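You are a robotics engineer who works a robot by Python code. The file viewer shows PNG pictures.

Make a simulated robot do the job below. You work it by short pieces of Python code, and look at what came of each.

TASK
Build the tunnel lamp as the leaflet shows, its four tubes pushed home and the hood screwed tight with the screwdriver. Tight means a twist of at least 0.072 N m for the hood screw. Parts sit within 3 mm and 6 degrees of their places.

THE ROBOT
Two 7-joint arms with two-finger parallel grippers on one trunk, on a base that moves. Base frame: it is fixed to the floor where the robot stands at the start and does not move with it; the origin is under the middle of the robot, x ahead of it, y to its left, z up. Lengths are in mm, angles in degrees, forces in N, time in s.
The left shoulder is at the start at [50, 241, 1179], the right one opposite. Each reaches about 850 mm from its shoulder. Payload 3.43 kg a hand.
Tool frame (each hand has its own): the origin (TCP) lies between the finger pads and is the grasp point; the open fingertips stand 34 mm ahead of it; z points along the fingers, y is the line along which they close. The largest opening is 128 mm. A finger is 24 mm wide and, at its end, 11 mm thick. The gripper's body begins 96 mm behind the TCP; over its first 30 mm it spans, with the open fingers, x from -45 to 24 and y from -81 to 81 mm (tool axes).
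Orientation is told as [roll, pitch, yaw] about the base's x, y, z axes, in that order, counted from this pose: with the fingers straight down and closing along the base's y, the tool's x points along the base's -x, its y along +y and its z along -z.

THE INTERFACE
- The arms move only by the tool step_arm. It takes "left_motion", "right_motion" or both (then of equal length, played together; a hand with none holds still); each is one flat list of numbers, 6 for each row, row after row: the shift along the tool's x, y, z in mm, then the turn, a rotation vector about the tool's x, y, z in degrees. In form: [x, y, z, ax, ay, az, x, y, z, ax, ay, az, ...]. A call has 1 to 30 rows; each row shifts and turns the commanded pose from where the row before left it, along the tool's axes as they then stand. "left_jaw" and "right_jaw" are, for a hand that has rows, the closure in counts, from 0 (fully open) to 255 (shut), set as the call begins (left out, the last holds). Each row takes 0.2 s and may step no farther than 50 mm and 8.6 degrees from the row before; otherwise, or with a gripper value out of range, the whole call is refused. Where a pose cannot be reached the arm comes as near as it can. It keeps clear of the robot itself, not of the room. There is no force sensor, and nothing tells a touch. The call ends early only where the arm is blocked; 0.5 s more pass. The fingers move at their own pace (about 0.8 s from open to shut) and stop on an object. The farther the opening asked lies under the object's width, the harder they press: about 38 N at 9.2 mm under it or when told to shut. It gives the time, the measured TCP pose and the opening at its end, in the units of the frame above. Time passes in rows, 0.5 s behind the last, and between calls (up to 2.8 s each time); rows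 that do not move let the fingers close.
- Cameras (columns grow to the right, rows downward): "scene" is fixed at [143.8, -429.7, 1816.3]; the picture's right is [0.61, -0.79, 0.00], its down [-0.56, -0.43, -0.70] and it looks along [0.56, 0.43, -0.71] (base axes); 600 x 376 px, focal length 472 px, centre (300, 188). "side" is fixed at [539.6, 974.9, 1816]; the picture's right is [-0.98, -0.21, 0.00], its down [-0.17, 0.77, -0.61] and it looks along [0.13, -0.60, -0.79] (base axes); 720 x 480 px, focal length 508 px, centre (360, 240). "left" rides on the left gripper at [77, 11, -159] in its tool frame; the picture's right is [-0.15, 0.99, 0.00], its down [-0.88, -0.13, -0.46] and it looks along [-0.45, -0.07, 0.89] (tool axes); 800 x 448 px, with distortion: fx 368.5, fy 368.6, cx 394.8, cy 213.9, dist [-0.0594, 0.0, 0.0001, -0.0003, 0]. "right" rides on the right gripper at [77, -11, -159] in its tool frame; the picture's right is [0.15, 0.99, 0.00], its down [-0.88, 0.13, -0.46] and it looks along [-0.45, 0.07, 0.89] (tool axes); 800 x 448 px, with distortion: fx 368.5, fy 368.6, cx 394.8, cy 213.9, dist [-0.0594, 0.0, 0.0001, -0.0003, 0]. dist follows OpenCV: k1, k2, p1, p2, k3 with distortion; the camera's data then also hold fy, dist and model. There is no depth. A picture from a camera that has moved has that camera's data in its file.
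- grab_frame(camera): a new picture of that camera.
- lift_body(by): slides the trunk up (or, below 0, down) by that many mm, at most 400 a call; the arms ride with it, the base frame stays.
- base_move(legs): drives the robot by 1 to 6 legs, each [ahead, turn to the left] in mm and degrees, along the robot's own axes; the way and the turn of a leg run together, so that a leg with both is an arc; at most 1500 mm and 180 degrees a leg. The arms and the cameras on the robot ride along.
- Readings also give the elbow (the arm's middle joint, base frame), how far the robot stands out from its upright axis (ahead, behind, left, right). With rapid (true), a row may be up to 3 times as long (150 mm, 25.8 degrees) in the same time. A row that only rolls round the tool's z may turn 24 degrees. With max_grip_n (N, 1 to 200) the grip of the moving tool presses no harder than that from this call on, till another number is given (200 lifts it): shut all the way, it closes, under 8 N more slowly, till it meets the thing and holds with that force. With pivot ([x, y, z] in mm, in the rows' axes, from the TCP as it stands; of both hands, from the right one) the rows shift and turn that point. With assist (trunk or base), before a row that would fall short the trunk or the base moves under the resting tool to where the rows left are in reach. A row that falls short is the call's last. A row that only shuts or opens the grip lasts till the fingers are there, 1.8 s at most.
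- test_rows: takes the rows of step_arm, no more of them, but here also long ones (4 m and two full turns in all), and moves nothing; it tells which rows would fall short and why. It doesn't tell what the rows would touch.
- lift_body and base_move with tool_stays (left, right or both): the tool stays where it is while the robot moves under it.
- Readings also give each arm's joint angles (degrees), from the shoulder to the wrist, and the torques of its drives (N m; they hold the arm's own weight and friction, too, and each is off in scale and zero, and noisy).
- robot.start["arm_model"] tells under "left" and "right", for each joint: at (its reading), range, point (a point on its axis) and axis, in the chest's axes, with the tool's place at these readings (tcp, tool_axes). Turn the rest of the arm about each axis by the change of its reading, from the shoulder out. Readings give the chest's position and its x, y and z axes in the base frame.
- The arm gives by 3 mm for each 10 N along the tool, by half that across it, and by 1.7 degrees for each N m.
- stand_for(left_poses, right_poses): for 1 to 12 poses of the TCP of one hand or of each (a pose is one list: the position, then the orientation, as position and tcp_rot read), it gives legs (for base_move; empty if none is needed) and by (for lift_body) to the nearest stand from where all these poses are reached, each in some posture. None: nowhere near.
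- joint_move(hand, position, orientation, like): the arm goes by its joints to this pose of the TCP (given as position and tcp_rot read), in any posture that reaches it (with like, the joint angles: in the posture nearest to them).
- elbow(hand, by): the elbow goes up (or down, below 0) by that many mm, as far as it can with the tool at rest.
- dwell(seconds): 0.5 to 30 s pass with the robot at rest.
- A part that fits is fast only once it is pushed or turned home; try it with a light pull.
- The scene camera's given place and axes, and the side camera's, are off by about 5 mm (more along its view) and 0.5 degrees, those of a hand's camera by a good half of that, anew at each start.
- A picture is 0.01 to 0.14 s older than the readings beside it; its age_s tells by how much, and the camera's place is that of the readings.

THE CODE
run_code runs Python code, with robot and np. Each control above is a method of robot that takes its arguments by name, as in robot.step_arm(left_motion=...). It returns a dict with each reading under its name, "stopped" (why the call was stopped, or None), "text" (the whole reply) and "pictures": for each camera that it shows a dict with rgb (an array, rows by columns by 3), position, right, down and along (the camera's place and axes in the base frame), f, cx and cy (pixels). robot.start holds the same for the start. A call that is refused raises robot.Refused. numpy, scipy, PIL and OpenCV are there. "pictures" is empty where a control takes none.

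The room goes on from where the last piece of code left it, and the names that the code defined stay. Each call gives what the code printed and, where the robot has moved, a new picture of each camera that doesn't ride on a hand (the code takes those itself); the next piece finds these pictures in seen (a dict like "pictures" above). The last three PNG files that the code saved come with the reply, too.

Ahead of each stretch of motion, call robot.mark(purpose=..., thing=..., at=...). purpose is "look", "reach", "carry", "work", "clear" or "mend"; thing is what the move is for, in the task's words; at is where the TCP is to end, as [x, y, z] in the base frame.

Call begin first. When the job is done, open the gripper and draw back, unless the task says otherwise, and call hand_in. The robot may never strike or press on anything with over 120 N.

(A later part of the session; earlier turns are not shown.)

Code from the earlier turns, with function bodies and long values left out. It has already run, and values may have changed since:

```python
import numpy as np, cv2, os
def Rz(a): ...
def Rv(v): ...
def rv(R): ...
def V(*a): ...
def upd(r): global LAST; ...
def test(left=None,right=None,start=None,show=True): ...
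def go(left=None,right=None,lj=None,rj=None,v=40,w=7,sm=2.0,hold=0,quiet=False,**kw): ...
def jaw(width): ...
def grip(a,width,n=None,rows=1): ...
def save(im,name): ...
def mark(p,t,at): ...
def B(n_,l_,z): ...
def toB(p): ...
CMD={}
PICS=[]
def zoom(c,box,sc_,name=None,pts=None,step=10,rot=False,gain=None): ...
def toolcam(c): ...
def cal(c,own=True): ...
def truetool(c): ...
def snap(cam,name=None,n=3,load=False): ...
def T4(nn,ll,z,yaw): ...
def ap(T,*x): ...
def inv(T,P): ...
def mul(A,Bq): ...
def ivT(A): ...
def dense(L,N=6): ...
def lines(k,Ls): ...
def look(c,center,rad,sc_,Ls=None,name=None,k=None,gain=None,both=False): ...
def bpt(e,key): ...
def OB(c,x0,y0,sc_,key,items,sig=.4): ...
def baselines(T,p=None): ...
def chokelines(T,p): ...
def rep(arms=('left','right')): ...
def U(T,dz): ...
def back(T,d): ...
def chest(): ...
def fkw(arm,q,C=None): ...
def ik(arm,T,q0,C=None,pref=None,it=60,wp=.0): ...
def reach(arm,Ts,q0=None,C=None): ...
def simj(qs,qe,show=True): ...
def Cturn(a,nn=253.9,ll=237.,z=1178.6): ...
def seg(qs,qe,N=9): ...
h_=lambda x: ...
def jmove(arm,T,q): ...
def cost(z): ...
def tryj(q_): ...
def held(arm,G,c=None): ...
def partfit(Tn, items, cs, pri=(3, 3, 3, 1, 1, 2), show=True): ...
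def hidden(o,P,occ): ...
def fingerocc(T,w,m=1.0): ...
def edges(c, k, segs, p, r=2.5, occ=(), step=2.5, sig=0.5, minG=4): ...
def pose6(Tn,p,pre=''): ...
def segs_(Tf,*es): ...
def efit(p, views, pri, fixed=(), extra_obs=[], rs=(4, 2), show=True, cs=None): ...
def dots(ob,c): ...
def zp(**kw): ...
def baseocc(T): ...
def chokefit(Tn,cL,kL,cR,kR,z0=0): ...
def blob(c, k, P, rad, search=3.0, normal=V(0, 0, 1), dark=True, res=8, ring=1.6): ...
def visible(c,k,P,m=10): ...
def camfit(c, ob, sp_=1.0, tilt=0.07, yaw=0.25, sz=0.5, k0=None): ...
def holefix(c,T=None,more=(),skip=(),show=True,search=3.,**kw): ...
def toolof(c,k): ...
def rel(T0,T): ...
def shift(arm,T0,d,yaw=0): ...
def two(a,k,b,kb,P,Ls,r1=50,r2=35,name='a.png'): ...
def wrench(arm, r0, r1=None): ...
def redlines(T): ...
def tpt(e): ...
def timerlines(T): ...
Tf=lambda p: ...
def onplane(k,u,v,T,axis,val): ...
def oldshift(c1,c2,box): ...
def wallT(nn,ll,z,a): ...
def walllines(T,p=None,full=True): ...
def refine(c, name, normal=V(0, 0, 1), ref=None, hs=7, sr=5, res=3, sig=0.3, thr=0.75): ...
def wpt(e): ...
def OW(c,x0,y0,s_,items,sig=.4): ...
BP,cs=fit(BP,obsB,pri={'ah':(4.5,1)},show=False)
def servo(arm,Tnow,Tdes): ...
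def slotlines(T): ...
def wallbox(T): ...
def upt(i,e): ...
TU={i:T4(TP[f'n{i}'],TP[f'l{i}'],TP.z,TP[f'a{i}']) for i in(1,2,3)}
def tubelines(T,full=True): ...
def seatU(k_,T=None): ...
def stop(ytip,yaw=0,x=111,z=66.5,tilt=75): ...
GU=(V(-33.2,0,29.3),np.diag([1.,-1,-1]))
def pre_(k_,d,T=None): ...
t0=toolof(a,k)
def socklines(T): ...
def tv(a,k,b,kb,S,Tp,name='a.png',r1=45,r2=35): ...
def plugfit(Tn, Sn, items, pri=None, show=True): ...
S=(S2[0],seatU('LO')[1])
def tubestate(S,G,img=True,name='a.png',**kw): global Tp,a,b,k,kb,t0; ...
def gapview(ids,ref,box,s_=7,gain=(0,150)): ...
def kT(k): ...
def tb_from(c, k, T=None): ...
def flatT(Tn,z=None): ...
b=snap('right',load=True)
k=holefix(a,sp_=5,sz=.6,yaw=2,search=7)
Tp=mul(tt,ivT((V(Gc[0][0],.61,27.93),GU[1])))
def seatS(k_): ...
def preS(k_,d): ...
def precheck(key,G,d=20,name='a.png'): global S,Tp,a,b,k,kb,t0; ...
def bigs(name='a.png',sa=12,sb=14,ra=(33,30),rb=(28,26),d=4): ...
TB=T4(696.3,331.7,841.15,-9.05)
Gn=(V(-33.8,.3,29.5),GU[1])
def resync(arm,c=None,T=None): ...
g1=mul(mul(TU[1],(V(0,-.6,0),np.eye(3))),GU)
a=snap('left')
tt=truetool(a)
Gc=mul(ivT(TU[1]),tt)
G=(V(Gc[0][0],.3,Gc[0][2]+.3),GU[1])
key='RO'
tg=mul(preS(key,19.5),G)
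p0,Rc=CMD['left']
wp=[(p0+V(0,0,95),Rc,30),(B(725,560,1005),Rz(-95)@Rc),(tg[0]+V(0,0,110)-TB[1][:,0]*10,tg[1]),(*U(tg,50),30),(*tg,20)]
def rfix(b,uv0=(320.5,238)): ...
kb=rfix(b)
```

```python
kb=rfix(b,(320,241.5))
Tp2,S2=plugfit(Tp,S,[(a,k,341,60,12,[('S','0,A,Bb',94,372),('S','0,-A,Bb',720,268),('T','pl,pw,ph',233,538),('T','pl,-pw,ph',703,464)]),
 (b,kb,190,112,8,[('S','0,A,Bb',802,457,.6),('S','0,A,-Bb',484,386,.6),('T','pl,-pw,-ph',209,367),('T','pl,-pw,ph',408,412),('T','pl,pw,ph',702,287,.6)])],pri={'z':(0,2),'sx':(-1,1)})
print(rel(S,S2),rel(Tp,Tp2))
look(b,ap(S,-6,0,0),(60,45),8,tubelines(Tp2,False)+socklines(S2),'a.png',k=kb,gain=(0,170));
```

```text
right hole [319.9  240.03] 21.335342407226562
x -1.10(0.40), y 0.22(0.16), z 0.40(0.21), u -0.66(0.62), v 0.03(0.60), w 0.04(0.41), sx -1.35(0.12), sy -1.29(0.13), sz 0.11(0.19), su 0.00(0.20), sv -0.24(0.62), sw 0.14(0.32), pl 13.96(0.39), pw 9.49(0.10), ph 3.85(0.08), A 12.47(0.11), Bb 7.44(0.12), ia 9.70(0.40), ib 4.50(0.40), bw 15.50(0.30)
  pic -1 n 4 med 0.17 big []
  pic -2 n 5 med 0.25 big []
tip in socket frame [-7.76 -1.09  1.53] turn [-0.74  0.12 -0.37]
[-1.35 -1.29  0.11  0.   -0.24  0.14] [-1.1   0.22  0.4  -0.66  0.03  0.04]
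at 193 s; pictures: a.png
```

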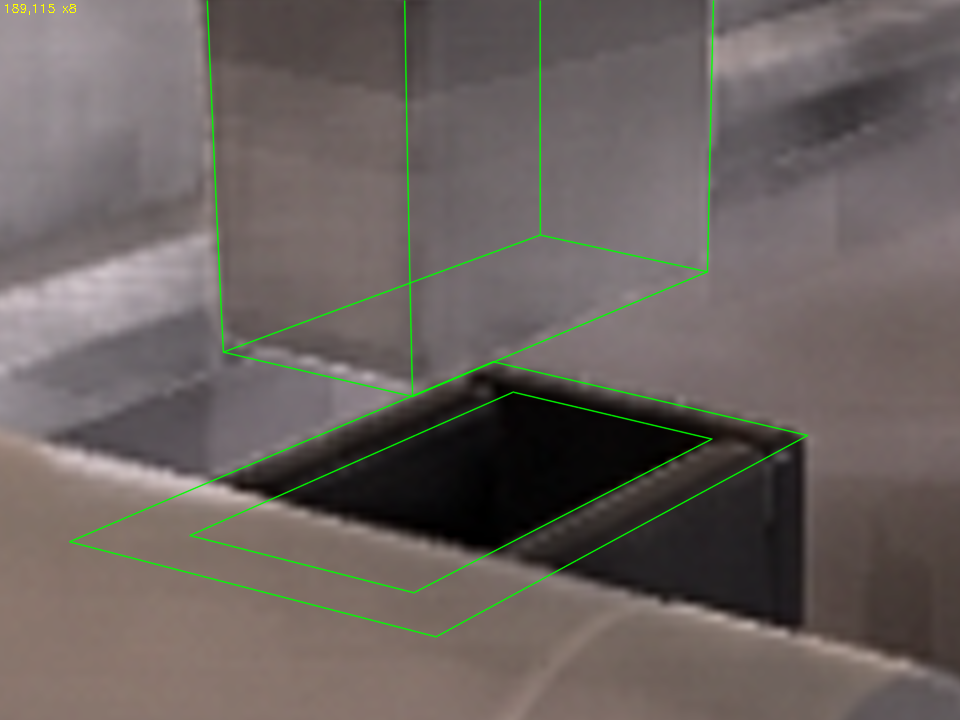

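```python
G=mul(ivT((Tp2[0]+Tp2[1]@V(14,0,0)-Tp[1]@V(14,0,0),Tp[1])),t0);print(G[0])
mark('work','third tube',mul(seatS(key),G)[0])
go(left=[shift('left',TB,(6.4,1.1,-1.5),.3)],v=5,hold=1)
r0=LAST
a=snap('left');b=snap('right',load=True);k=holefix(a,sp_=3,sz=.6,yaw=.5,search=5);kb=rfix(b,(320,241.5))
save(np.hstack([look(a,ap(S,-2,0,0),(33,30),10,None,k=k,gain=(0,220)),look(b,ap(S,-2,0,0),(55,50),6,None,k=kb,gain=(0,170))]),'a.png')
```

```text
[-32.72   0.07  29.07]
L [718.3 271.  911.3] w 25.5 err [-1.6 -0.7  0.3] [-0.1 -0.1 -0.4] q [  90   17  -96   89   90  -84 -117] elb [ 608  551 1176] t 194.1
holefix 110 ['FL'] shift [-0.45 -0.91 -0.04] turn [-0.  0.  0.] res [ 0. -0.]
right hole [318.09 238.81] 22.179052352905273
at 194 s; pictures: scene, side, a.png
```

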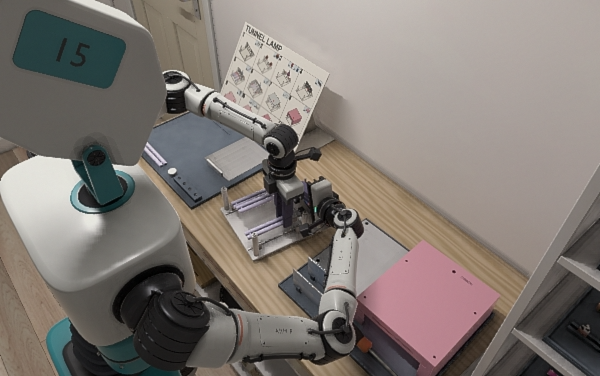

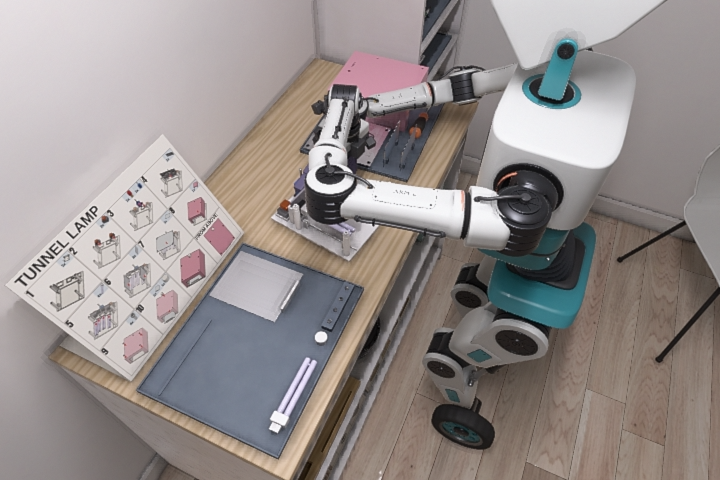

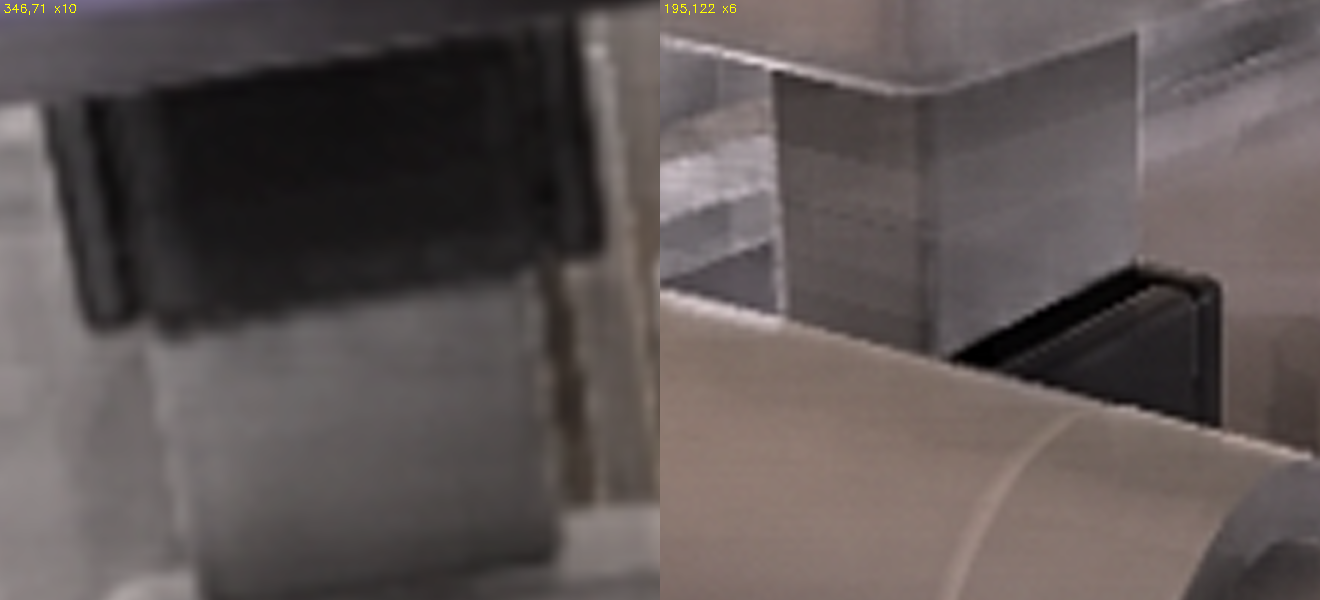

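```python
go(left=[shift('left',TB,(11,-.25,0))],v=4)
F=wrench('left',r0);print(F)
if F[0]>-7:
    go(left=[shift('left',TB,(19,0,-.5))],v=4,hold=1)
a=snap('left',load=True);b=snap('right',load=True);print(wrench('left',r0),wrench('right',r0));rep()
k=holefix(a,sp_=4,sz=.6,yaw=1,search=6);kb=cal(b)
save(np.hstack([look(a,ap(S,-2,0,0),(50,50),6,None,k=k,gain=(0,220)),look(b,ap(S,-2,0,0),(75,75),4,None,k=kb,gain=(0,170))]),'a.png')
```

```text
L [728.8 270.  911.6] w 25.5 err [-1.9  0.2  0.6] [-0.1 -0.2 -0.3] q [  90   16  -96   86   90  -84 -119] elb [ 611  546 1180] t 195.3
[0.4  0.2  2.3  0.05 0.14 0.  ]
L [738.3 265.3 912.1] w 25.8 err [-11.2  -1.4   1.6] [0.3 1.3 0.1] q [  89   14  -95   81   91  -85 -122] elb [ 608  530 1178] t 197.2
[-19.2    0.7    2.2    0.17  -0.18   0.45] [ 8.6  -1.9  -1.6   0.14 -0.23 -0.03]
L [738.3 265.3 912.1] w 25.8 err [-11.2  -1.4   1.6] [0.3 1.3 0.1] q [  89   14  -95   81   91  -85 -122] elb [ 608  530 1178] t 197.2
R [807.9 320.4 917.2] w 0.0 err [ 1.7 -2.2  1.7] [ 0.1 -0.2  0.2] q [  51   19  -60   69  -60   43 -166] elb [543 -89 998] t 197.2
holefix 112 ['FL'] shift [-1.14 -0.62 -0.01] turn [-0.    0.    0.15] res [0. 0.]
at 197 s; pictures: scene, side, a.png
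```

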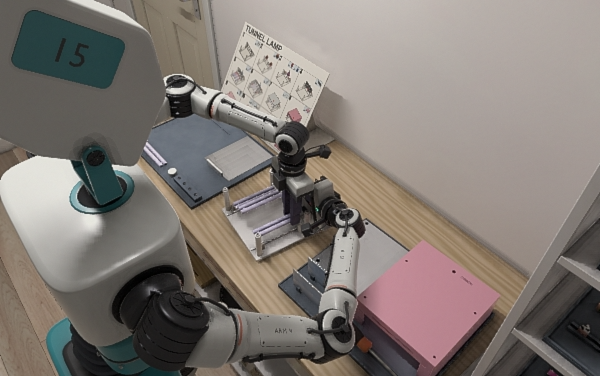

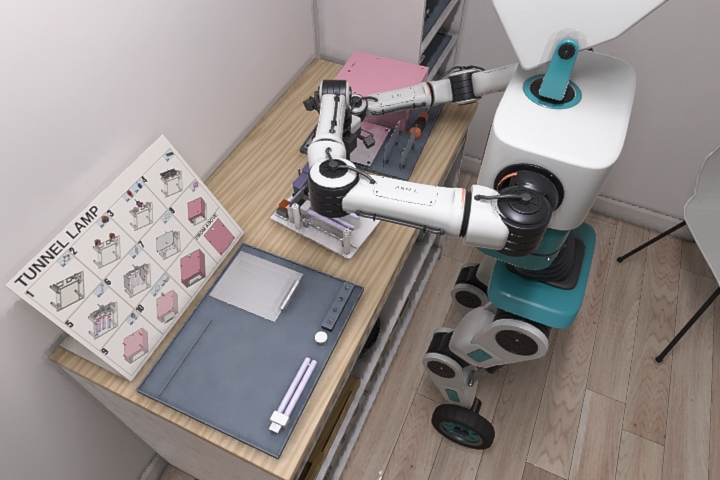

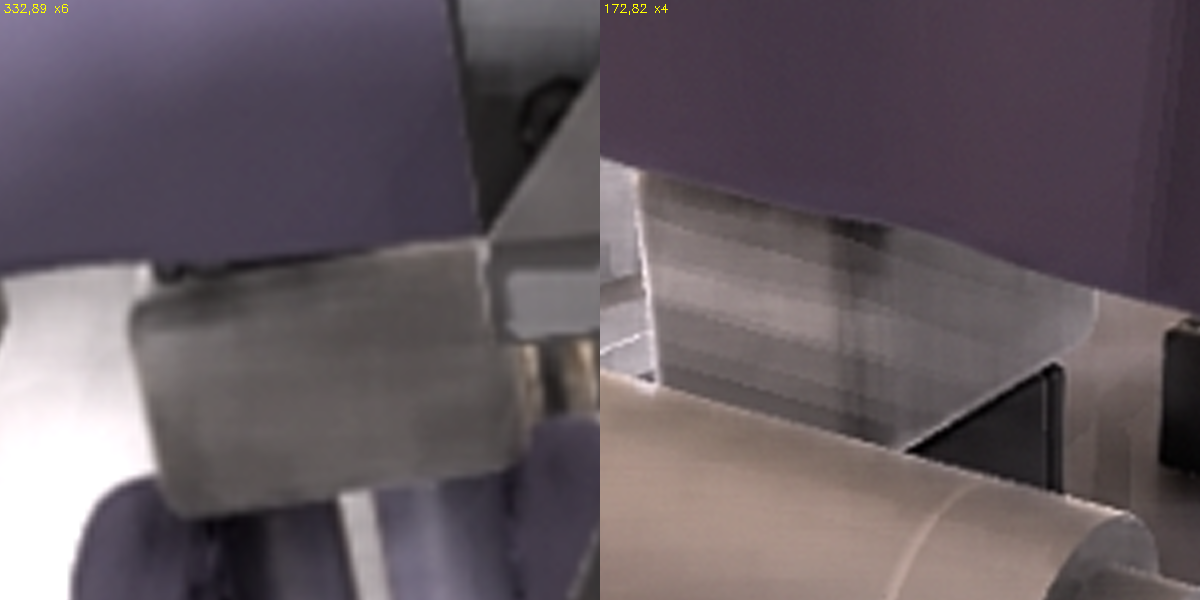

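```python
bP=b
go(left=[shift('left',TB,(-16.5,0,0))],v=4,hold=1)
a=snap('left',load=True);b=snap('right',load=True);print(wrench('left',r0),wrench('right',r0));rep()
k=holefix(a,sp_=4,sz=.6,yaw=1,search=6);kb=cal(b);print(flatT(tb_from(a,k)))
save(np.hstack([zoom(bP,(200,110,330,230),4.5,gain=(0,170)),zoom(b,(200,110,330,230),4.5,gain=(0,170))]),'a.png')
```

```text
L [734.2 269.  911.2] w 25.7 err [ 1.  -0.3  0.7] [-0.5 -0.2 -0.3] q [  89   16  -95   85   90  -84 -120] elb [ 613  547 1174] t 198.9
[ 5.1  -2.8  -0.8   0.06  0.14  0.03] [ 2.2  -0.6   1.1   0.01  0.    0.19]
L [734.2 269.  911.2] w 25.7 err [ 1.  -0.3  0.7] [-0.5 -0.2 -0.3] q [  89   16  -95   85   90  -84 -120] elb [ 613  547 1174] t 198.9
R [805.7 322.8 916.4] w 0.0 err [-0.5  0.2  0.9] [0.2 0.3 0.1] q [  50   19  -61   70  -60   43 -165] elb [541 -90 998] t 198.9
holefix 114 ['FL'] shift [ 0.1  -0.53 -0.01] turn [-0.    0.   -0.04] res [ 0. -0.]
[696.15 332.2  841.16  -9.01]
at 199 s; pictures: scene, side, a.png
```

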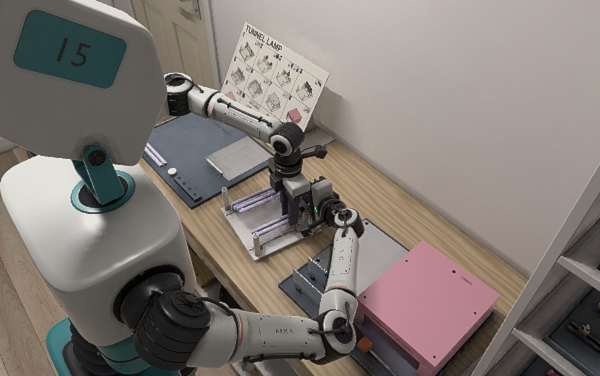

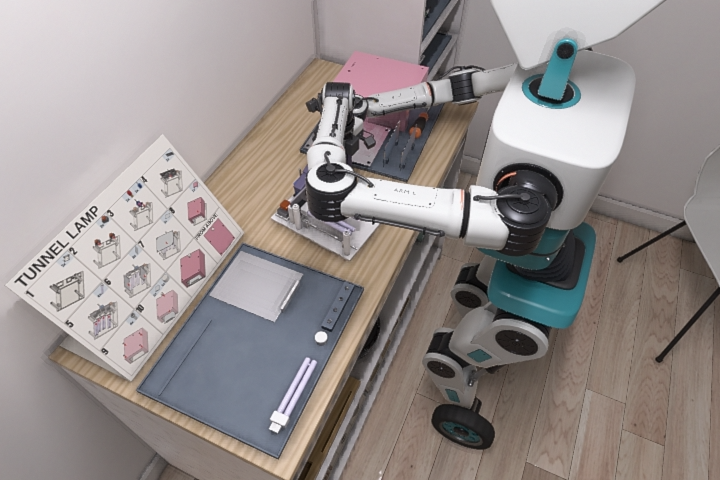

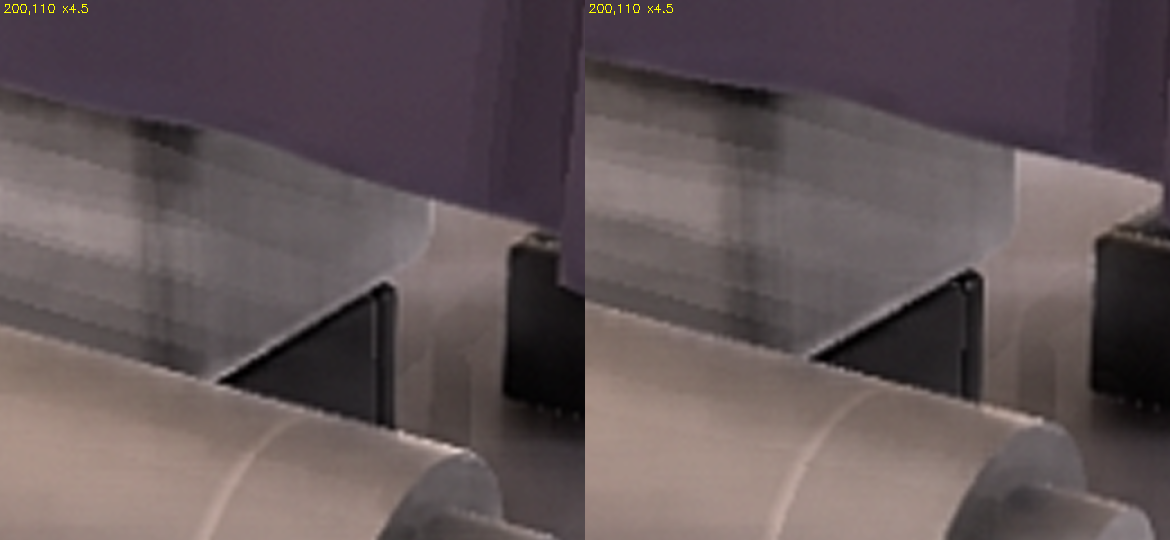

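```python
g4=mul(TU[4],GU);p0,Rc=CMD['left']
wp=[(p0+V(0,0,75)-TB[1][:,0]*4,Rc,30),(B(680,520,1000),Rz(-55)@g4[1]),U(g4,70),(*U(g4,32),25)]
test(left=wp)
mark('clear','third tube',p0+V(0,0,75))
r=grip('left',36)
mark('reach','fourth tube',g4[0])
go(left=wp,v=45,w=8)
a=snap('left');aH=a
print(rel(U(g4,32),truetool(a)))
save(np.hstack([a['rgb'][:,100:700],look(a,ap(TU[4],-10,0,0),56,4,tubelines(TU[4]))]),'a.png')
look(a,ap(TU[4],-140,0,0),(40,30),8,tubelines(TU[4]),'b.png',both=True);
```

```text
every row is in reach
L [730.7 268.7 913.1] w 36.6 err [-2.5 -0.7  2.6] [-0.1  0.  -0.2] q [  90   16  -95   85   90  -85 -119] elb [ 610  543 1176] t 199.8
L [584.8 815.3 907.6] w 36.6 err [-0.8 -1.8 -1. ] [-0.3 -0.  -0.2] q [ 90  97 -96  95  90 -84 -90] elb [ 290  789 1176] t 204.1
[-1.33 -0.39  0.7   0.01 -0.24  0.13]
at 204 s; pictures: scene, side, a.png, b.png
```

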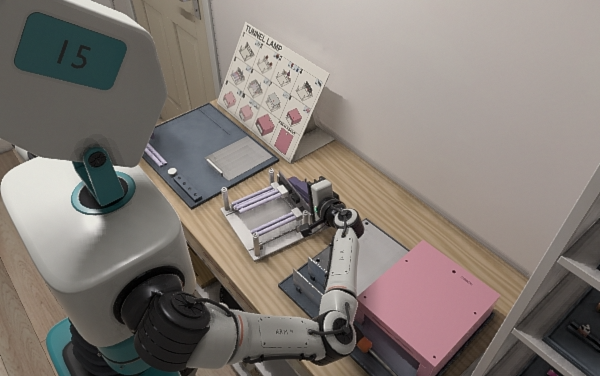

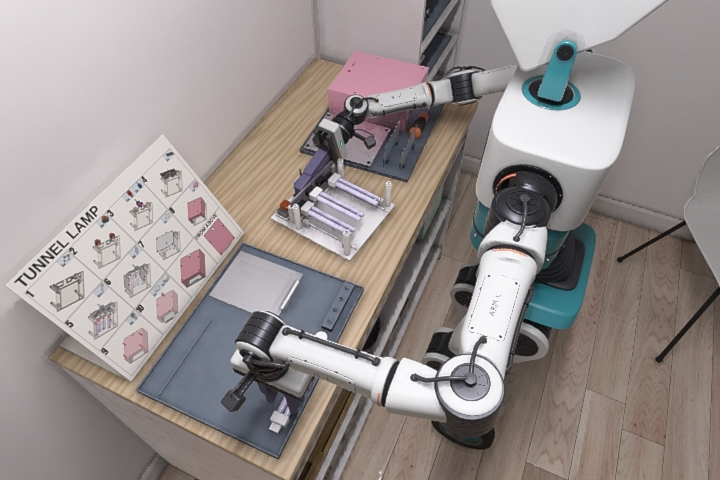

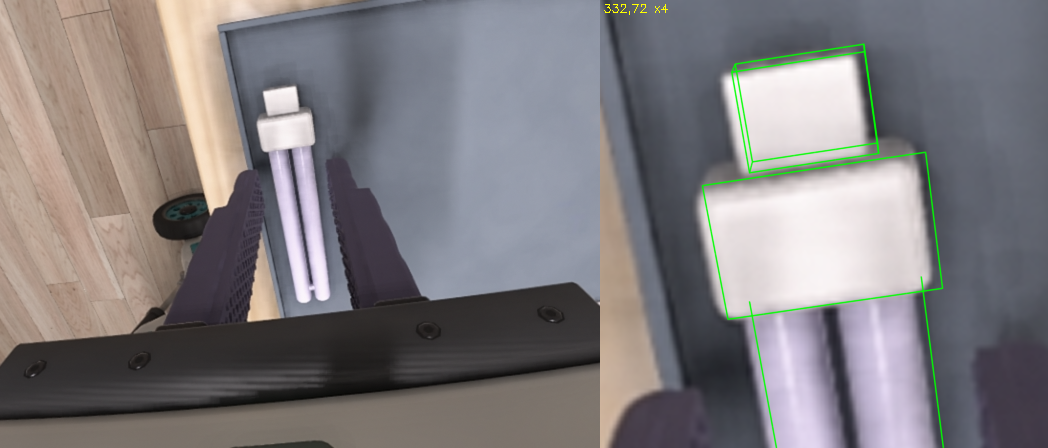

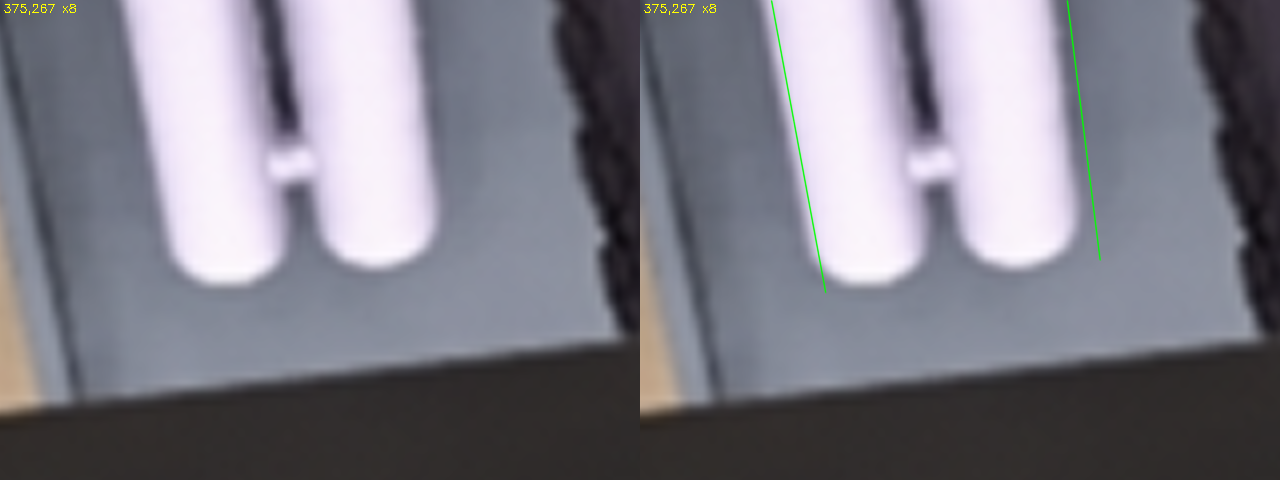

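```python
for c in PICS[-26:]:
    if c['cam']=='left': print(c['id'],toB(c['tcp'][0]).round(),c['w'])
c1=[c for c in PICS if c['cam']=='left' and abs(toB(c['tcp'][0])[1]-733.5)<3 and c['tcp'][0][2]>900][-1]
c2=[c for c in PICS if c['cam']=='left' and abs(toB(c['tcp'][0])[1]-780)<3 and 900<c['tcp'][0][2]<910][-1]
o=[]
for c,T in((c2,TU[2]),(c1,TU[1]),(aH,TU[4])):
    Ls=tubelines(T)+[np.array([ap(T,x,-16,0),ap(T,x,16,0)]) for x in(-144.6,-130)]
    o.append(np.vstack([look(c,ap(T,-2,0,0),(32,36),7,Ls),look(c,ap(T,-138,0,0),(32,22),7,Ls)]))
save(np.hstack(o),'a.png')
```

```text
91 [750. 381. 912.] 25.5
95 [753. 780. 904.] 37.5
96 [753. 781. 876.] 34.6
97 [753. 780. 876.] 25.4
98 [724. 351. 926.] 25.4
100 [729. 347. 930.] 25.4
102 [748. 346. 932.] 25.4
104 [743. 344. 932.] 25.4
106 [754. 734. 905.] 36.7
107 [754. 732. 876.] 25.5
108 [710. 271. 914.] 25.5
110 [718. 271. 911.] 25.5
112 [738. 265. 912.] 25.8
114 [734. 269. 911.] 25.7
116 [585. 815. 908.] 36.6
at 204 s; pictures: a.png
```

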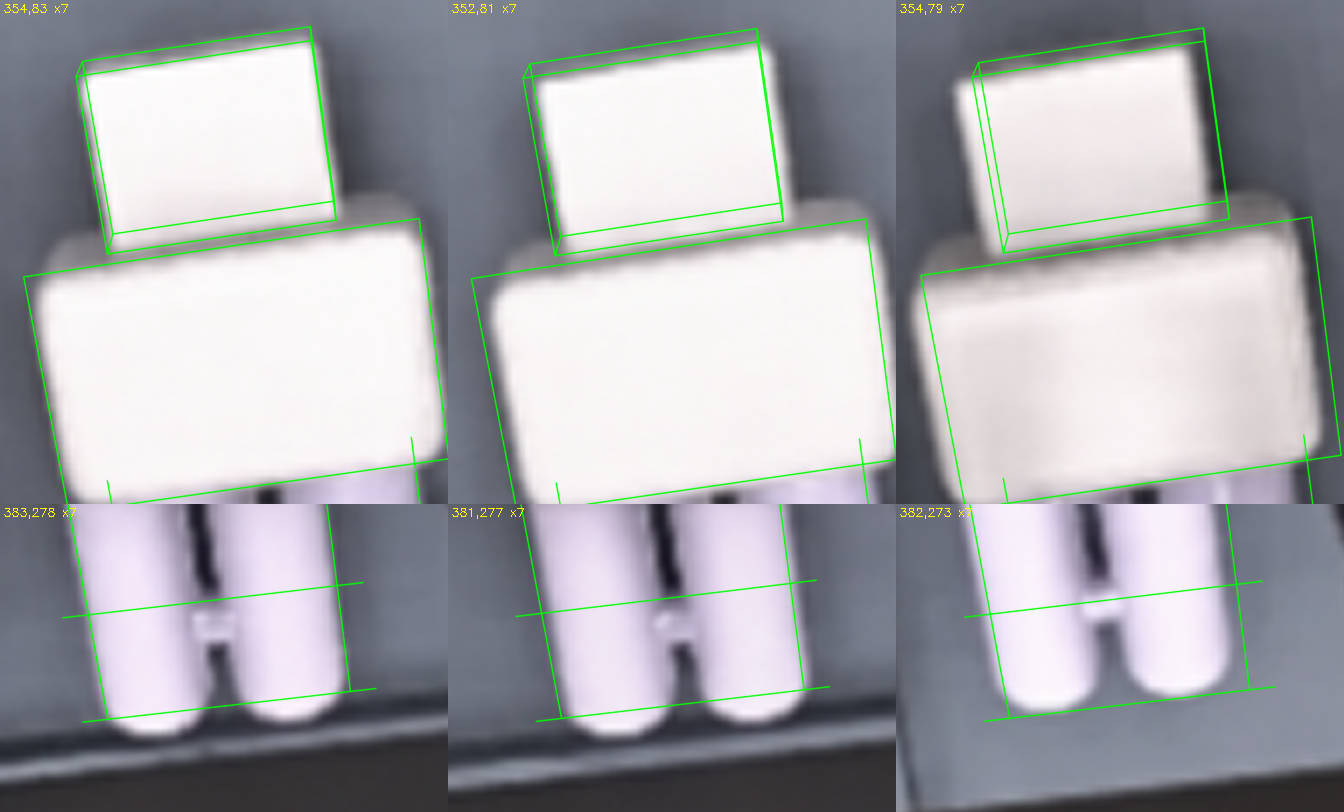

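```python
T4_=mul(mul(TU[4],(V(-20.3,1.3,0),Rv([0,-1.9,0]))),(V(20,0,0),np.eye(3)))
resync('left',aH)
g4=U(mul(T4_,GU),.6)
go(left=[g4],lj=jaw(34),v=15)
grip('left',0,n=20)
a=snap('left');aG=a;tt=truetool(a);Gc=mul(ivT(T4_),tt);print('in hand',Gc[0],rv(Gc[1]@GU[1].T))
G=(V(Gc[0][0],.2,Gc[0][2]),GU[1])
o=[]
for c in (PICS[97],PICS[107],aG):
    tc=toolcam(c);T=ivT((V(-33.5,.2,29.2),GU[1]));Ls=tubelines(T)+[np.array([ap(T,x,-16,0),ap(T,x,16,0)]) for x in(-144.6,-130)]
    o.append(np.vstack([look(c,ap(T,-2,0,0),(32,36),7,Ls,k=tc),look(c,ap(T,-130,0,0),(32,22),7,Ls,k=tc)]))
save(np.hstack(o),'a.png')
```

```text
L [585.5 816.8 877.8] w 34.6 err [1.2 1.  1. ] [-0.5 -0.2 -0.2] q [ 86  96 -98  96  88 -78 -89] elb [ 291  791 1175] t 205.4
L [585.5 816.6 877.9] w 25.3 err [1.1 0.8 1.1] [-0.   0.2 -0.1] q [ 86  96 -98  96  87 -78 -88] elb [ 291  791 1175] t 206.5
in hand [-32.7   -0.69  30.61] [ 0.12  0.02 -0.11]
at 207 s; pictures: scene, side, a.png
```

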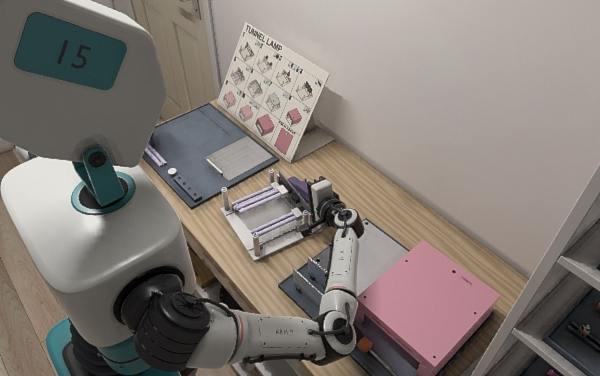

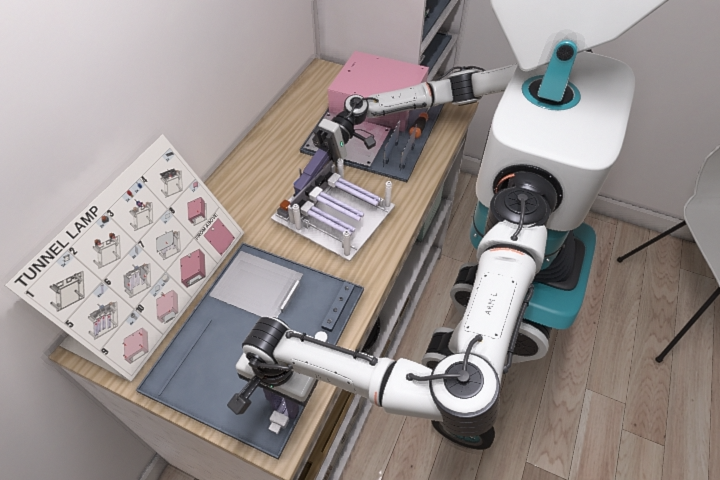

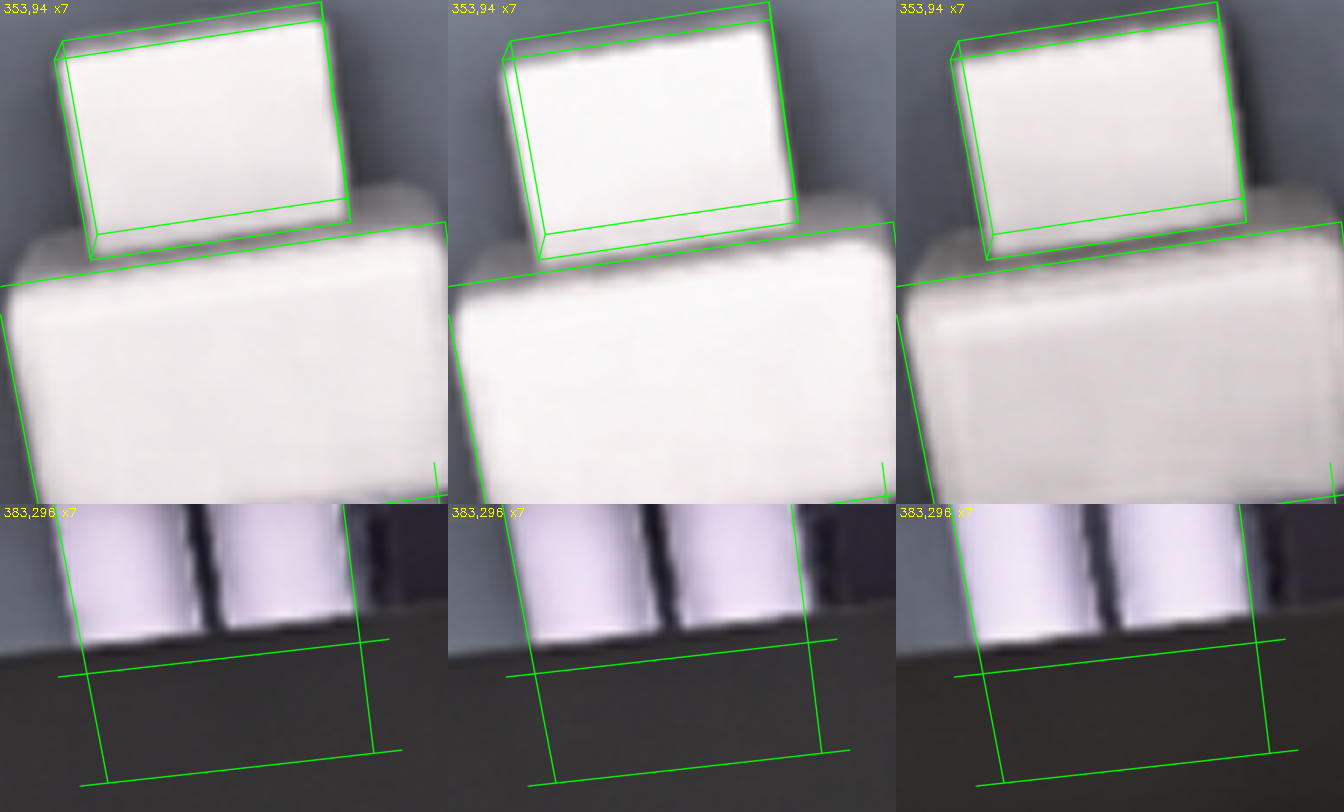

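```python
G=(V(-33.3,.2,30.4),GU[1]);TB=T4(696.2,332.2,841.15,-9.0)
key='RM';tg=mul(mul(preS(key,20.5),(V(0,-2.2,0),np.eye(3))),G);p0,Rc=CMD['left']
wp=[(p0+V(0,0,85),Rc,30),(B(680,560,1005),Rz(-55)@Rc),U(tg,80),(*U(tg,35),30),(*tg,15)]
test(left=wp)
mark('carry','fourth tube',mul(seatS(key),G)[0])
go(left=wp,v=45,w=8)
precheck(key,G,20.5,'c.png');bigs(ra=(36,32),rb=(36,34),sa=11,sb=11,d=5)
```

```text
every row is in reach
L [718.7 307.4 933.4] w 25.3 err [0.4 1.  2. ] [-0.1 -0.2 -0.2] q [  87   24  -89   94   87  -90 -119] elb [ 597  584 1168] t 211.3
holefix 118 ['FL', 'FR'] shift [-1.47  0.9  -0.98] turn [-0.01  0.01 -0.58] res [ 0.3 -0.1 -0.2  0. ]
base [697.44 331.11 842.13  -8.42] tube vs pre [-2.   -1.32  0.1  -0.1  -0.23 -0.74]
right hole [314.75 245.  ] 30.199586868286133
at 211 s; pictures: scene, side, c.png, a.png, b.png
```

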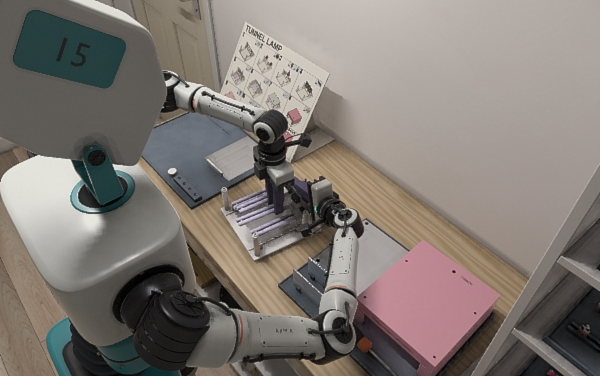

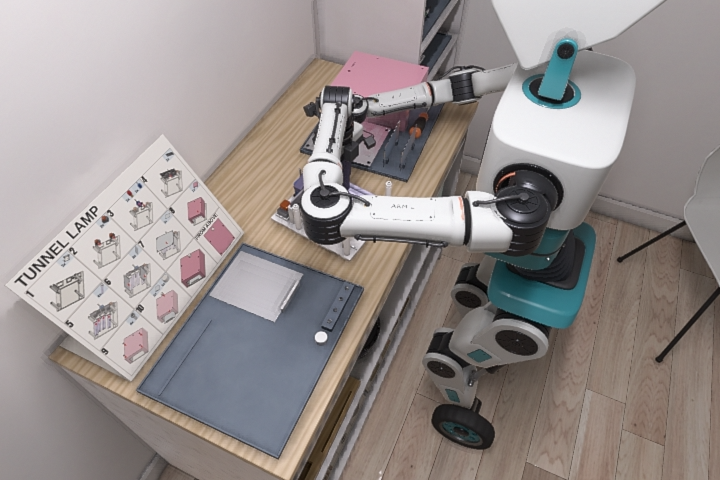

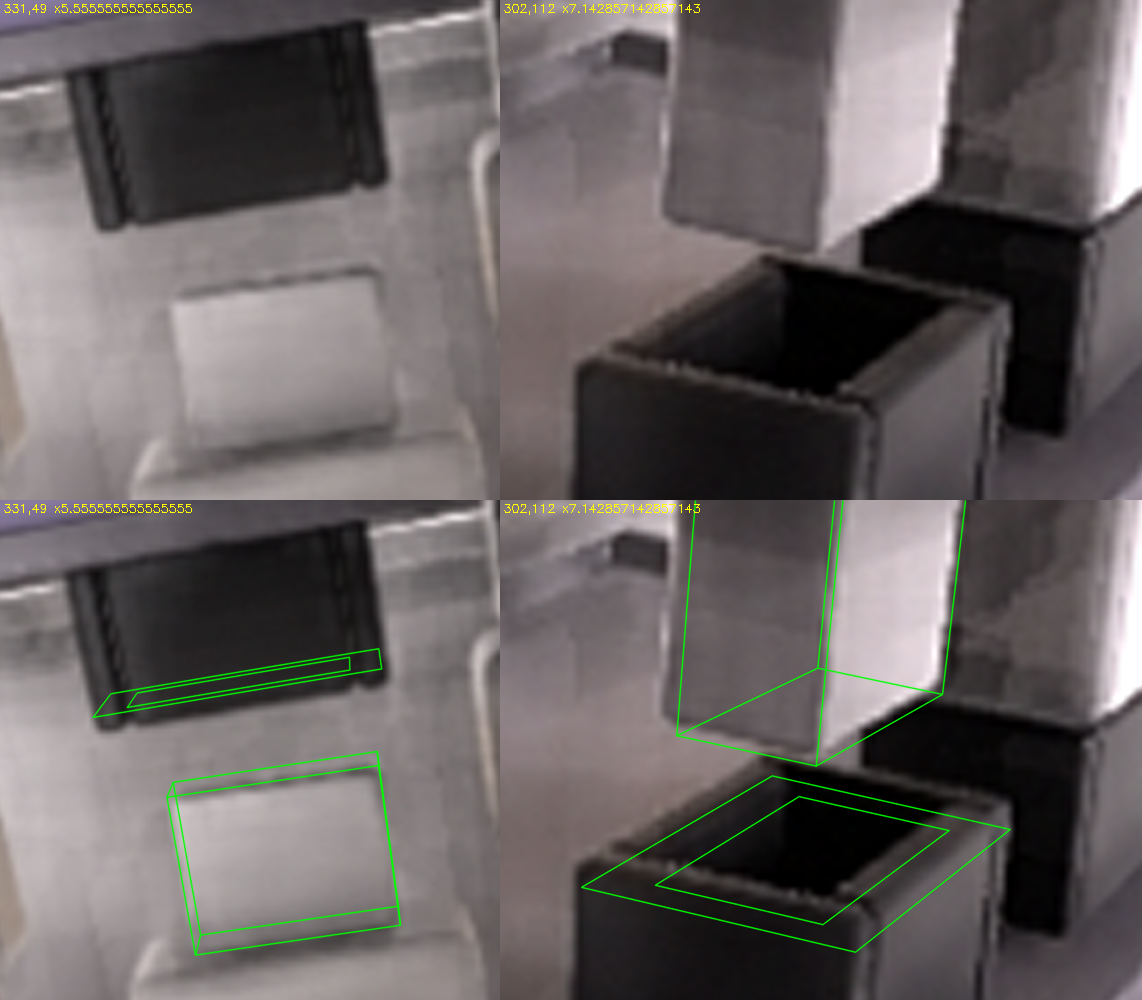

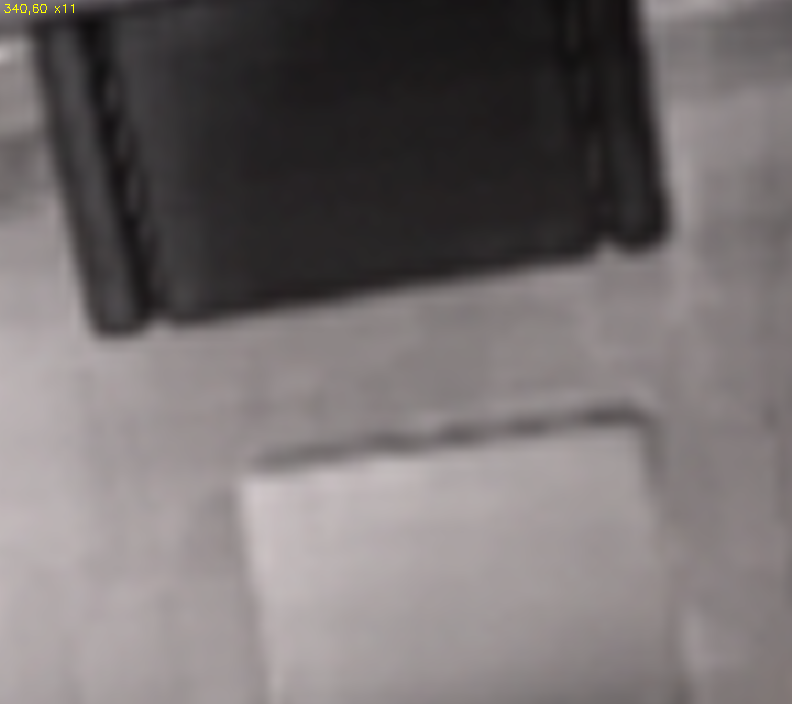

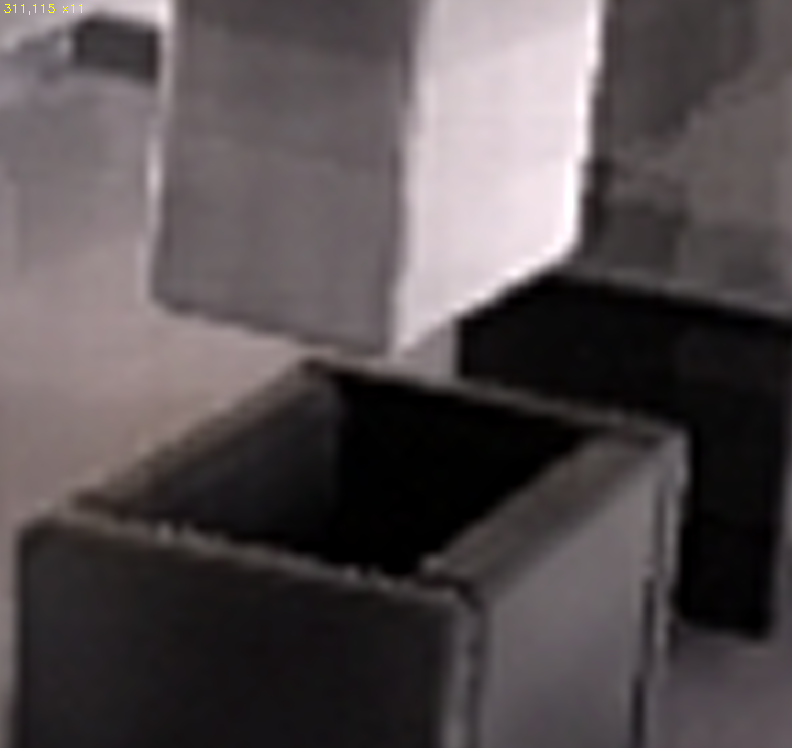

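```python
Tp2,S2=plugfit(Tp,S,[(a,k,340,60,11,[('S','0,A,Bb',91,344),('S','0,-A,Bb',675,243),('T','pl,pw,ph',236,475),('T','pl,-pw,ph',655,412)]),
 (b,kb,311,115,11,[('S','0,-A,-Bb',14,526),('S','0,-A,Bb',470,608),('S','0,A,Bb',690,430,.6),('S','0,A,-Bb',308,352,.6),('T','pl,-pw,-ph',146,302),('T','pl,-pw,ph',388,361),('T','pl,pw,ph',578,254,.6)])],pri={'z':(0,2),'sx':(-1,1)})
print(rel(S,S2),rel(Tp,Tp2))
tip=inv(S2,ap(Tp2,14,0,0));print(tip)
```

```text
x -0.27(0.40), y -0.09(0.17), z -0.39(0.20), u -0.14(0.66), v 0.44(0.62), w -0.25(0.44), sx -1.51(0.09), sy -0.24(0.14), sz -0.03(0.12), su -0.15(0.19), sv -0.68(0.52), sw -0.03(0.29), pl 13.99(0.39), pw 9.38(0.11), ph 4.13(0.09), A 12.52(0.11), Bb 7.69(0.10), ia 9.70(0.40), ib 4.50(0.40), bw 15.50(0.30)
  pic -1 n 4 med 0.33 big []
  pic -2 n 7 med 0.39 big [(1, 1.6)]
tip in socket frame [-7.28 -1.42 -0.23] turn [-0.1   0.9  -0.96]
[-1.51 -0.24 -0.03 -0.15 -0.68 -0.03] [-0.27 -0.09 -0.39 -0.14  0.44 -0.25]
[-7.26 -1.42 -0.23]
at 211 s; pictures: none, as the robot has not moved
```

```python
G=mul(ivT((Tp2[0]+Tp2[1]@V(14,0,0)-Tp[1]@V(14,0,0),Tp[1])),t0);print(G[0])
TB=T4(697.3,331.4,841.15,-8.5);S=seatS(key)
mark('work','fourth tube',mul(seatS(key),G)[0])
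go(left=[shift('left',TB,(5.9,.85,.25),.7)],v=5,hold=1)
r0=LAST
a=snap('left');b=snap('right',load=True);k=holefix(a,sp_=3,sz=.6,yaw=.5,search=5);kb=rfix(b,(317,241.5))
save(np.hstack([look(a,ap(S,-2,0,0),(33,30),10,None,k=k,gain=(0,220)),look(b,ap(S,-3,0,0),(36,33),9,None,k=kb,gain=(0,170))[:594].repeat(1,0)[np.r_[0:594,[593]*6]]]),'a.png')
```

```text
[-33.03   0.36  30.9 ]
L [725.1 306.9 931. ] w 25.3 err [ 0.9  0.5 -0.6] [-0.1 -0.2 -0.4] q [  87   23  -89   92   87  -90 -120] elb [ 599  582 1167] t 212.4
holefix 120 ['FL', 'FR'] shift [-0.18  1.03  0.24] turn [ 0.   -0.   -0.25] res [-0.1 -0.   0.1  0. ]
right hole [314.78 244.51] 29.084266662597656
at 212 s; pictures: scene, side, a.png
```

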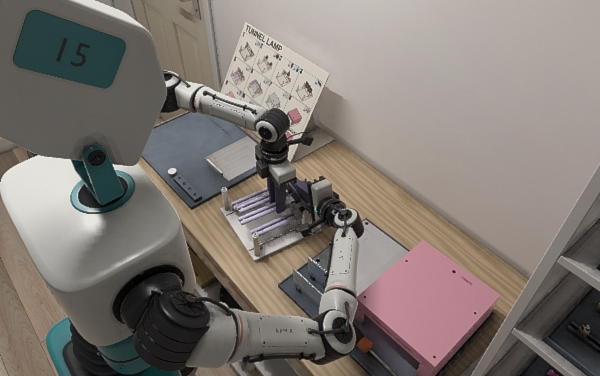

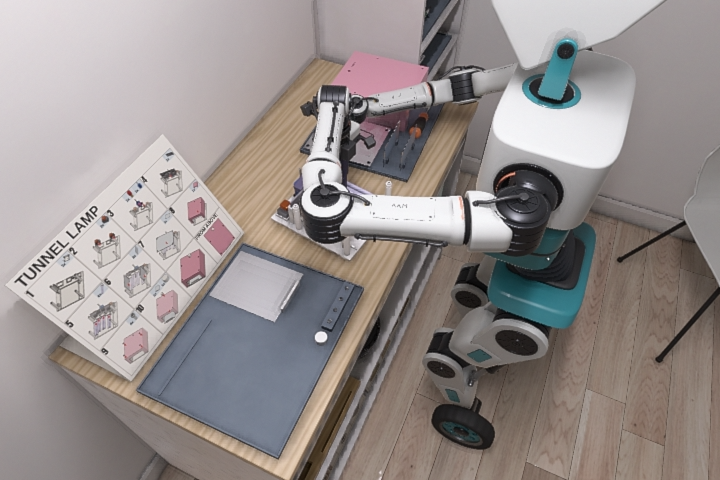

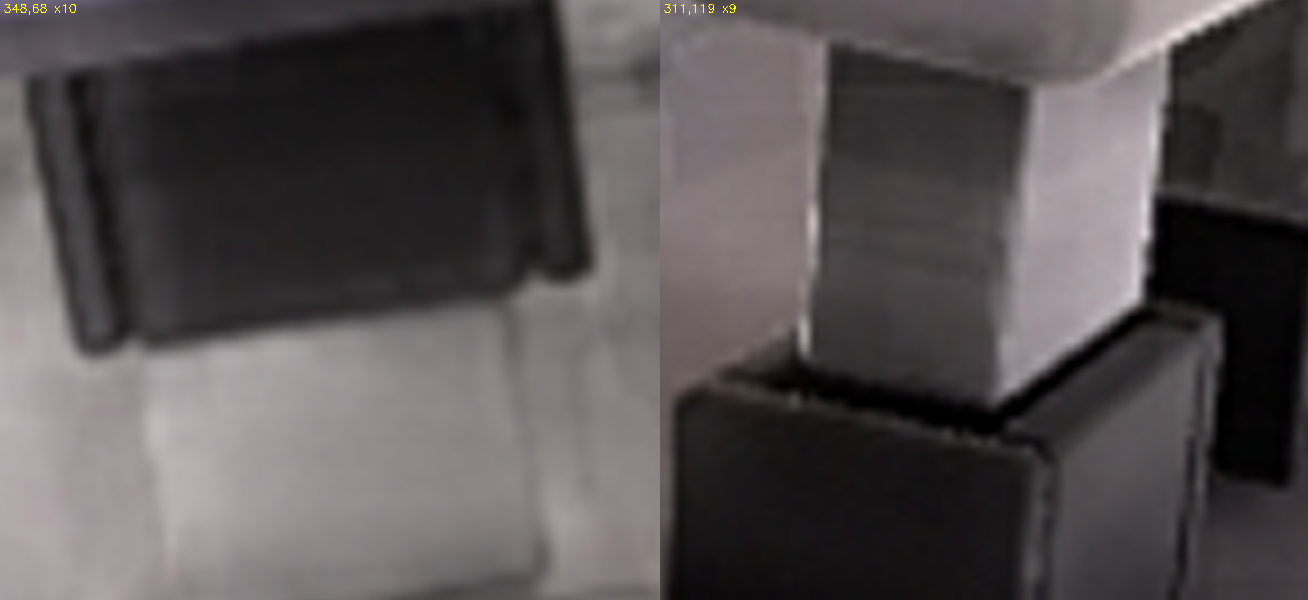

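```python
go(left=[shift('left',TB,(3,-.35,0)),shift('left',TB,(11,-.35,0))],v=4)
F=wrench('left',r0);print(F)
if F[0]>-7:
    go(left=[shift('left',TB,(17,0,-.5))],v=4,hold=1)
a=snap('left',load=True);b=snap('right',load=True);print(wrench('left',r0),wrench('right',r0))
k=holefix(a,sp_=4,sz=.6,yaw=1,search=6);kb=cal(b);aP,kP,bP=a,k,b
save(np.hstack([look(a,ap(S,-2,0,0),(50,50),6,None,k=k,gain=(0,220)),zoom(b,(300,110,400,210),6,gain=(0,170))]),'a.png')
```

```text
L [734.2 306.4 931.9] w 25.3 err [-0.8  2.1  0.3] [-0.1 -0.3 -0.4] q [  87   22  -89   89   87  -90 -121] elb [ 601  575 1167] t 213.9
[-0.    0.7   0.6  -0.02  0.03 -0.02]
L [742.6 302.5 933.2] w 25.6 err [-9.3  0.6  2.1] [ 0.3  1.4 -0.3] q [  87   20  -89   85   88  -91 -124] elb [ 602  562 1164] t 215.5
[-18.3    2.7    2.     0.17   0.1    0.14] [ 8.8  -0.6  -2.3  -0.02 -0.05  0.22]
holefix 122 ['FL', 'FR'] shift [-2.46  2.04 -0.76] turn [-0.01  0.01 -0.21] res [ 0.2 -0.1 -0.2  0. ]
at 216 s; pictures: scene, side, a.png
```

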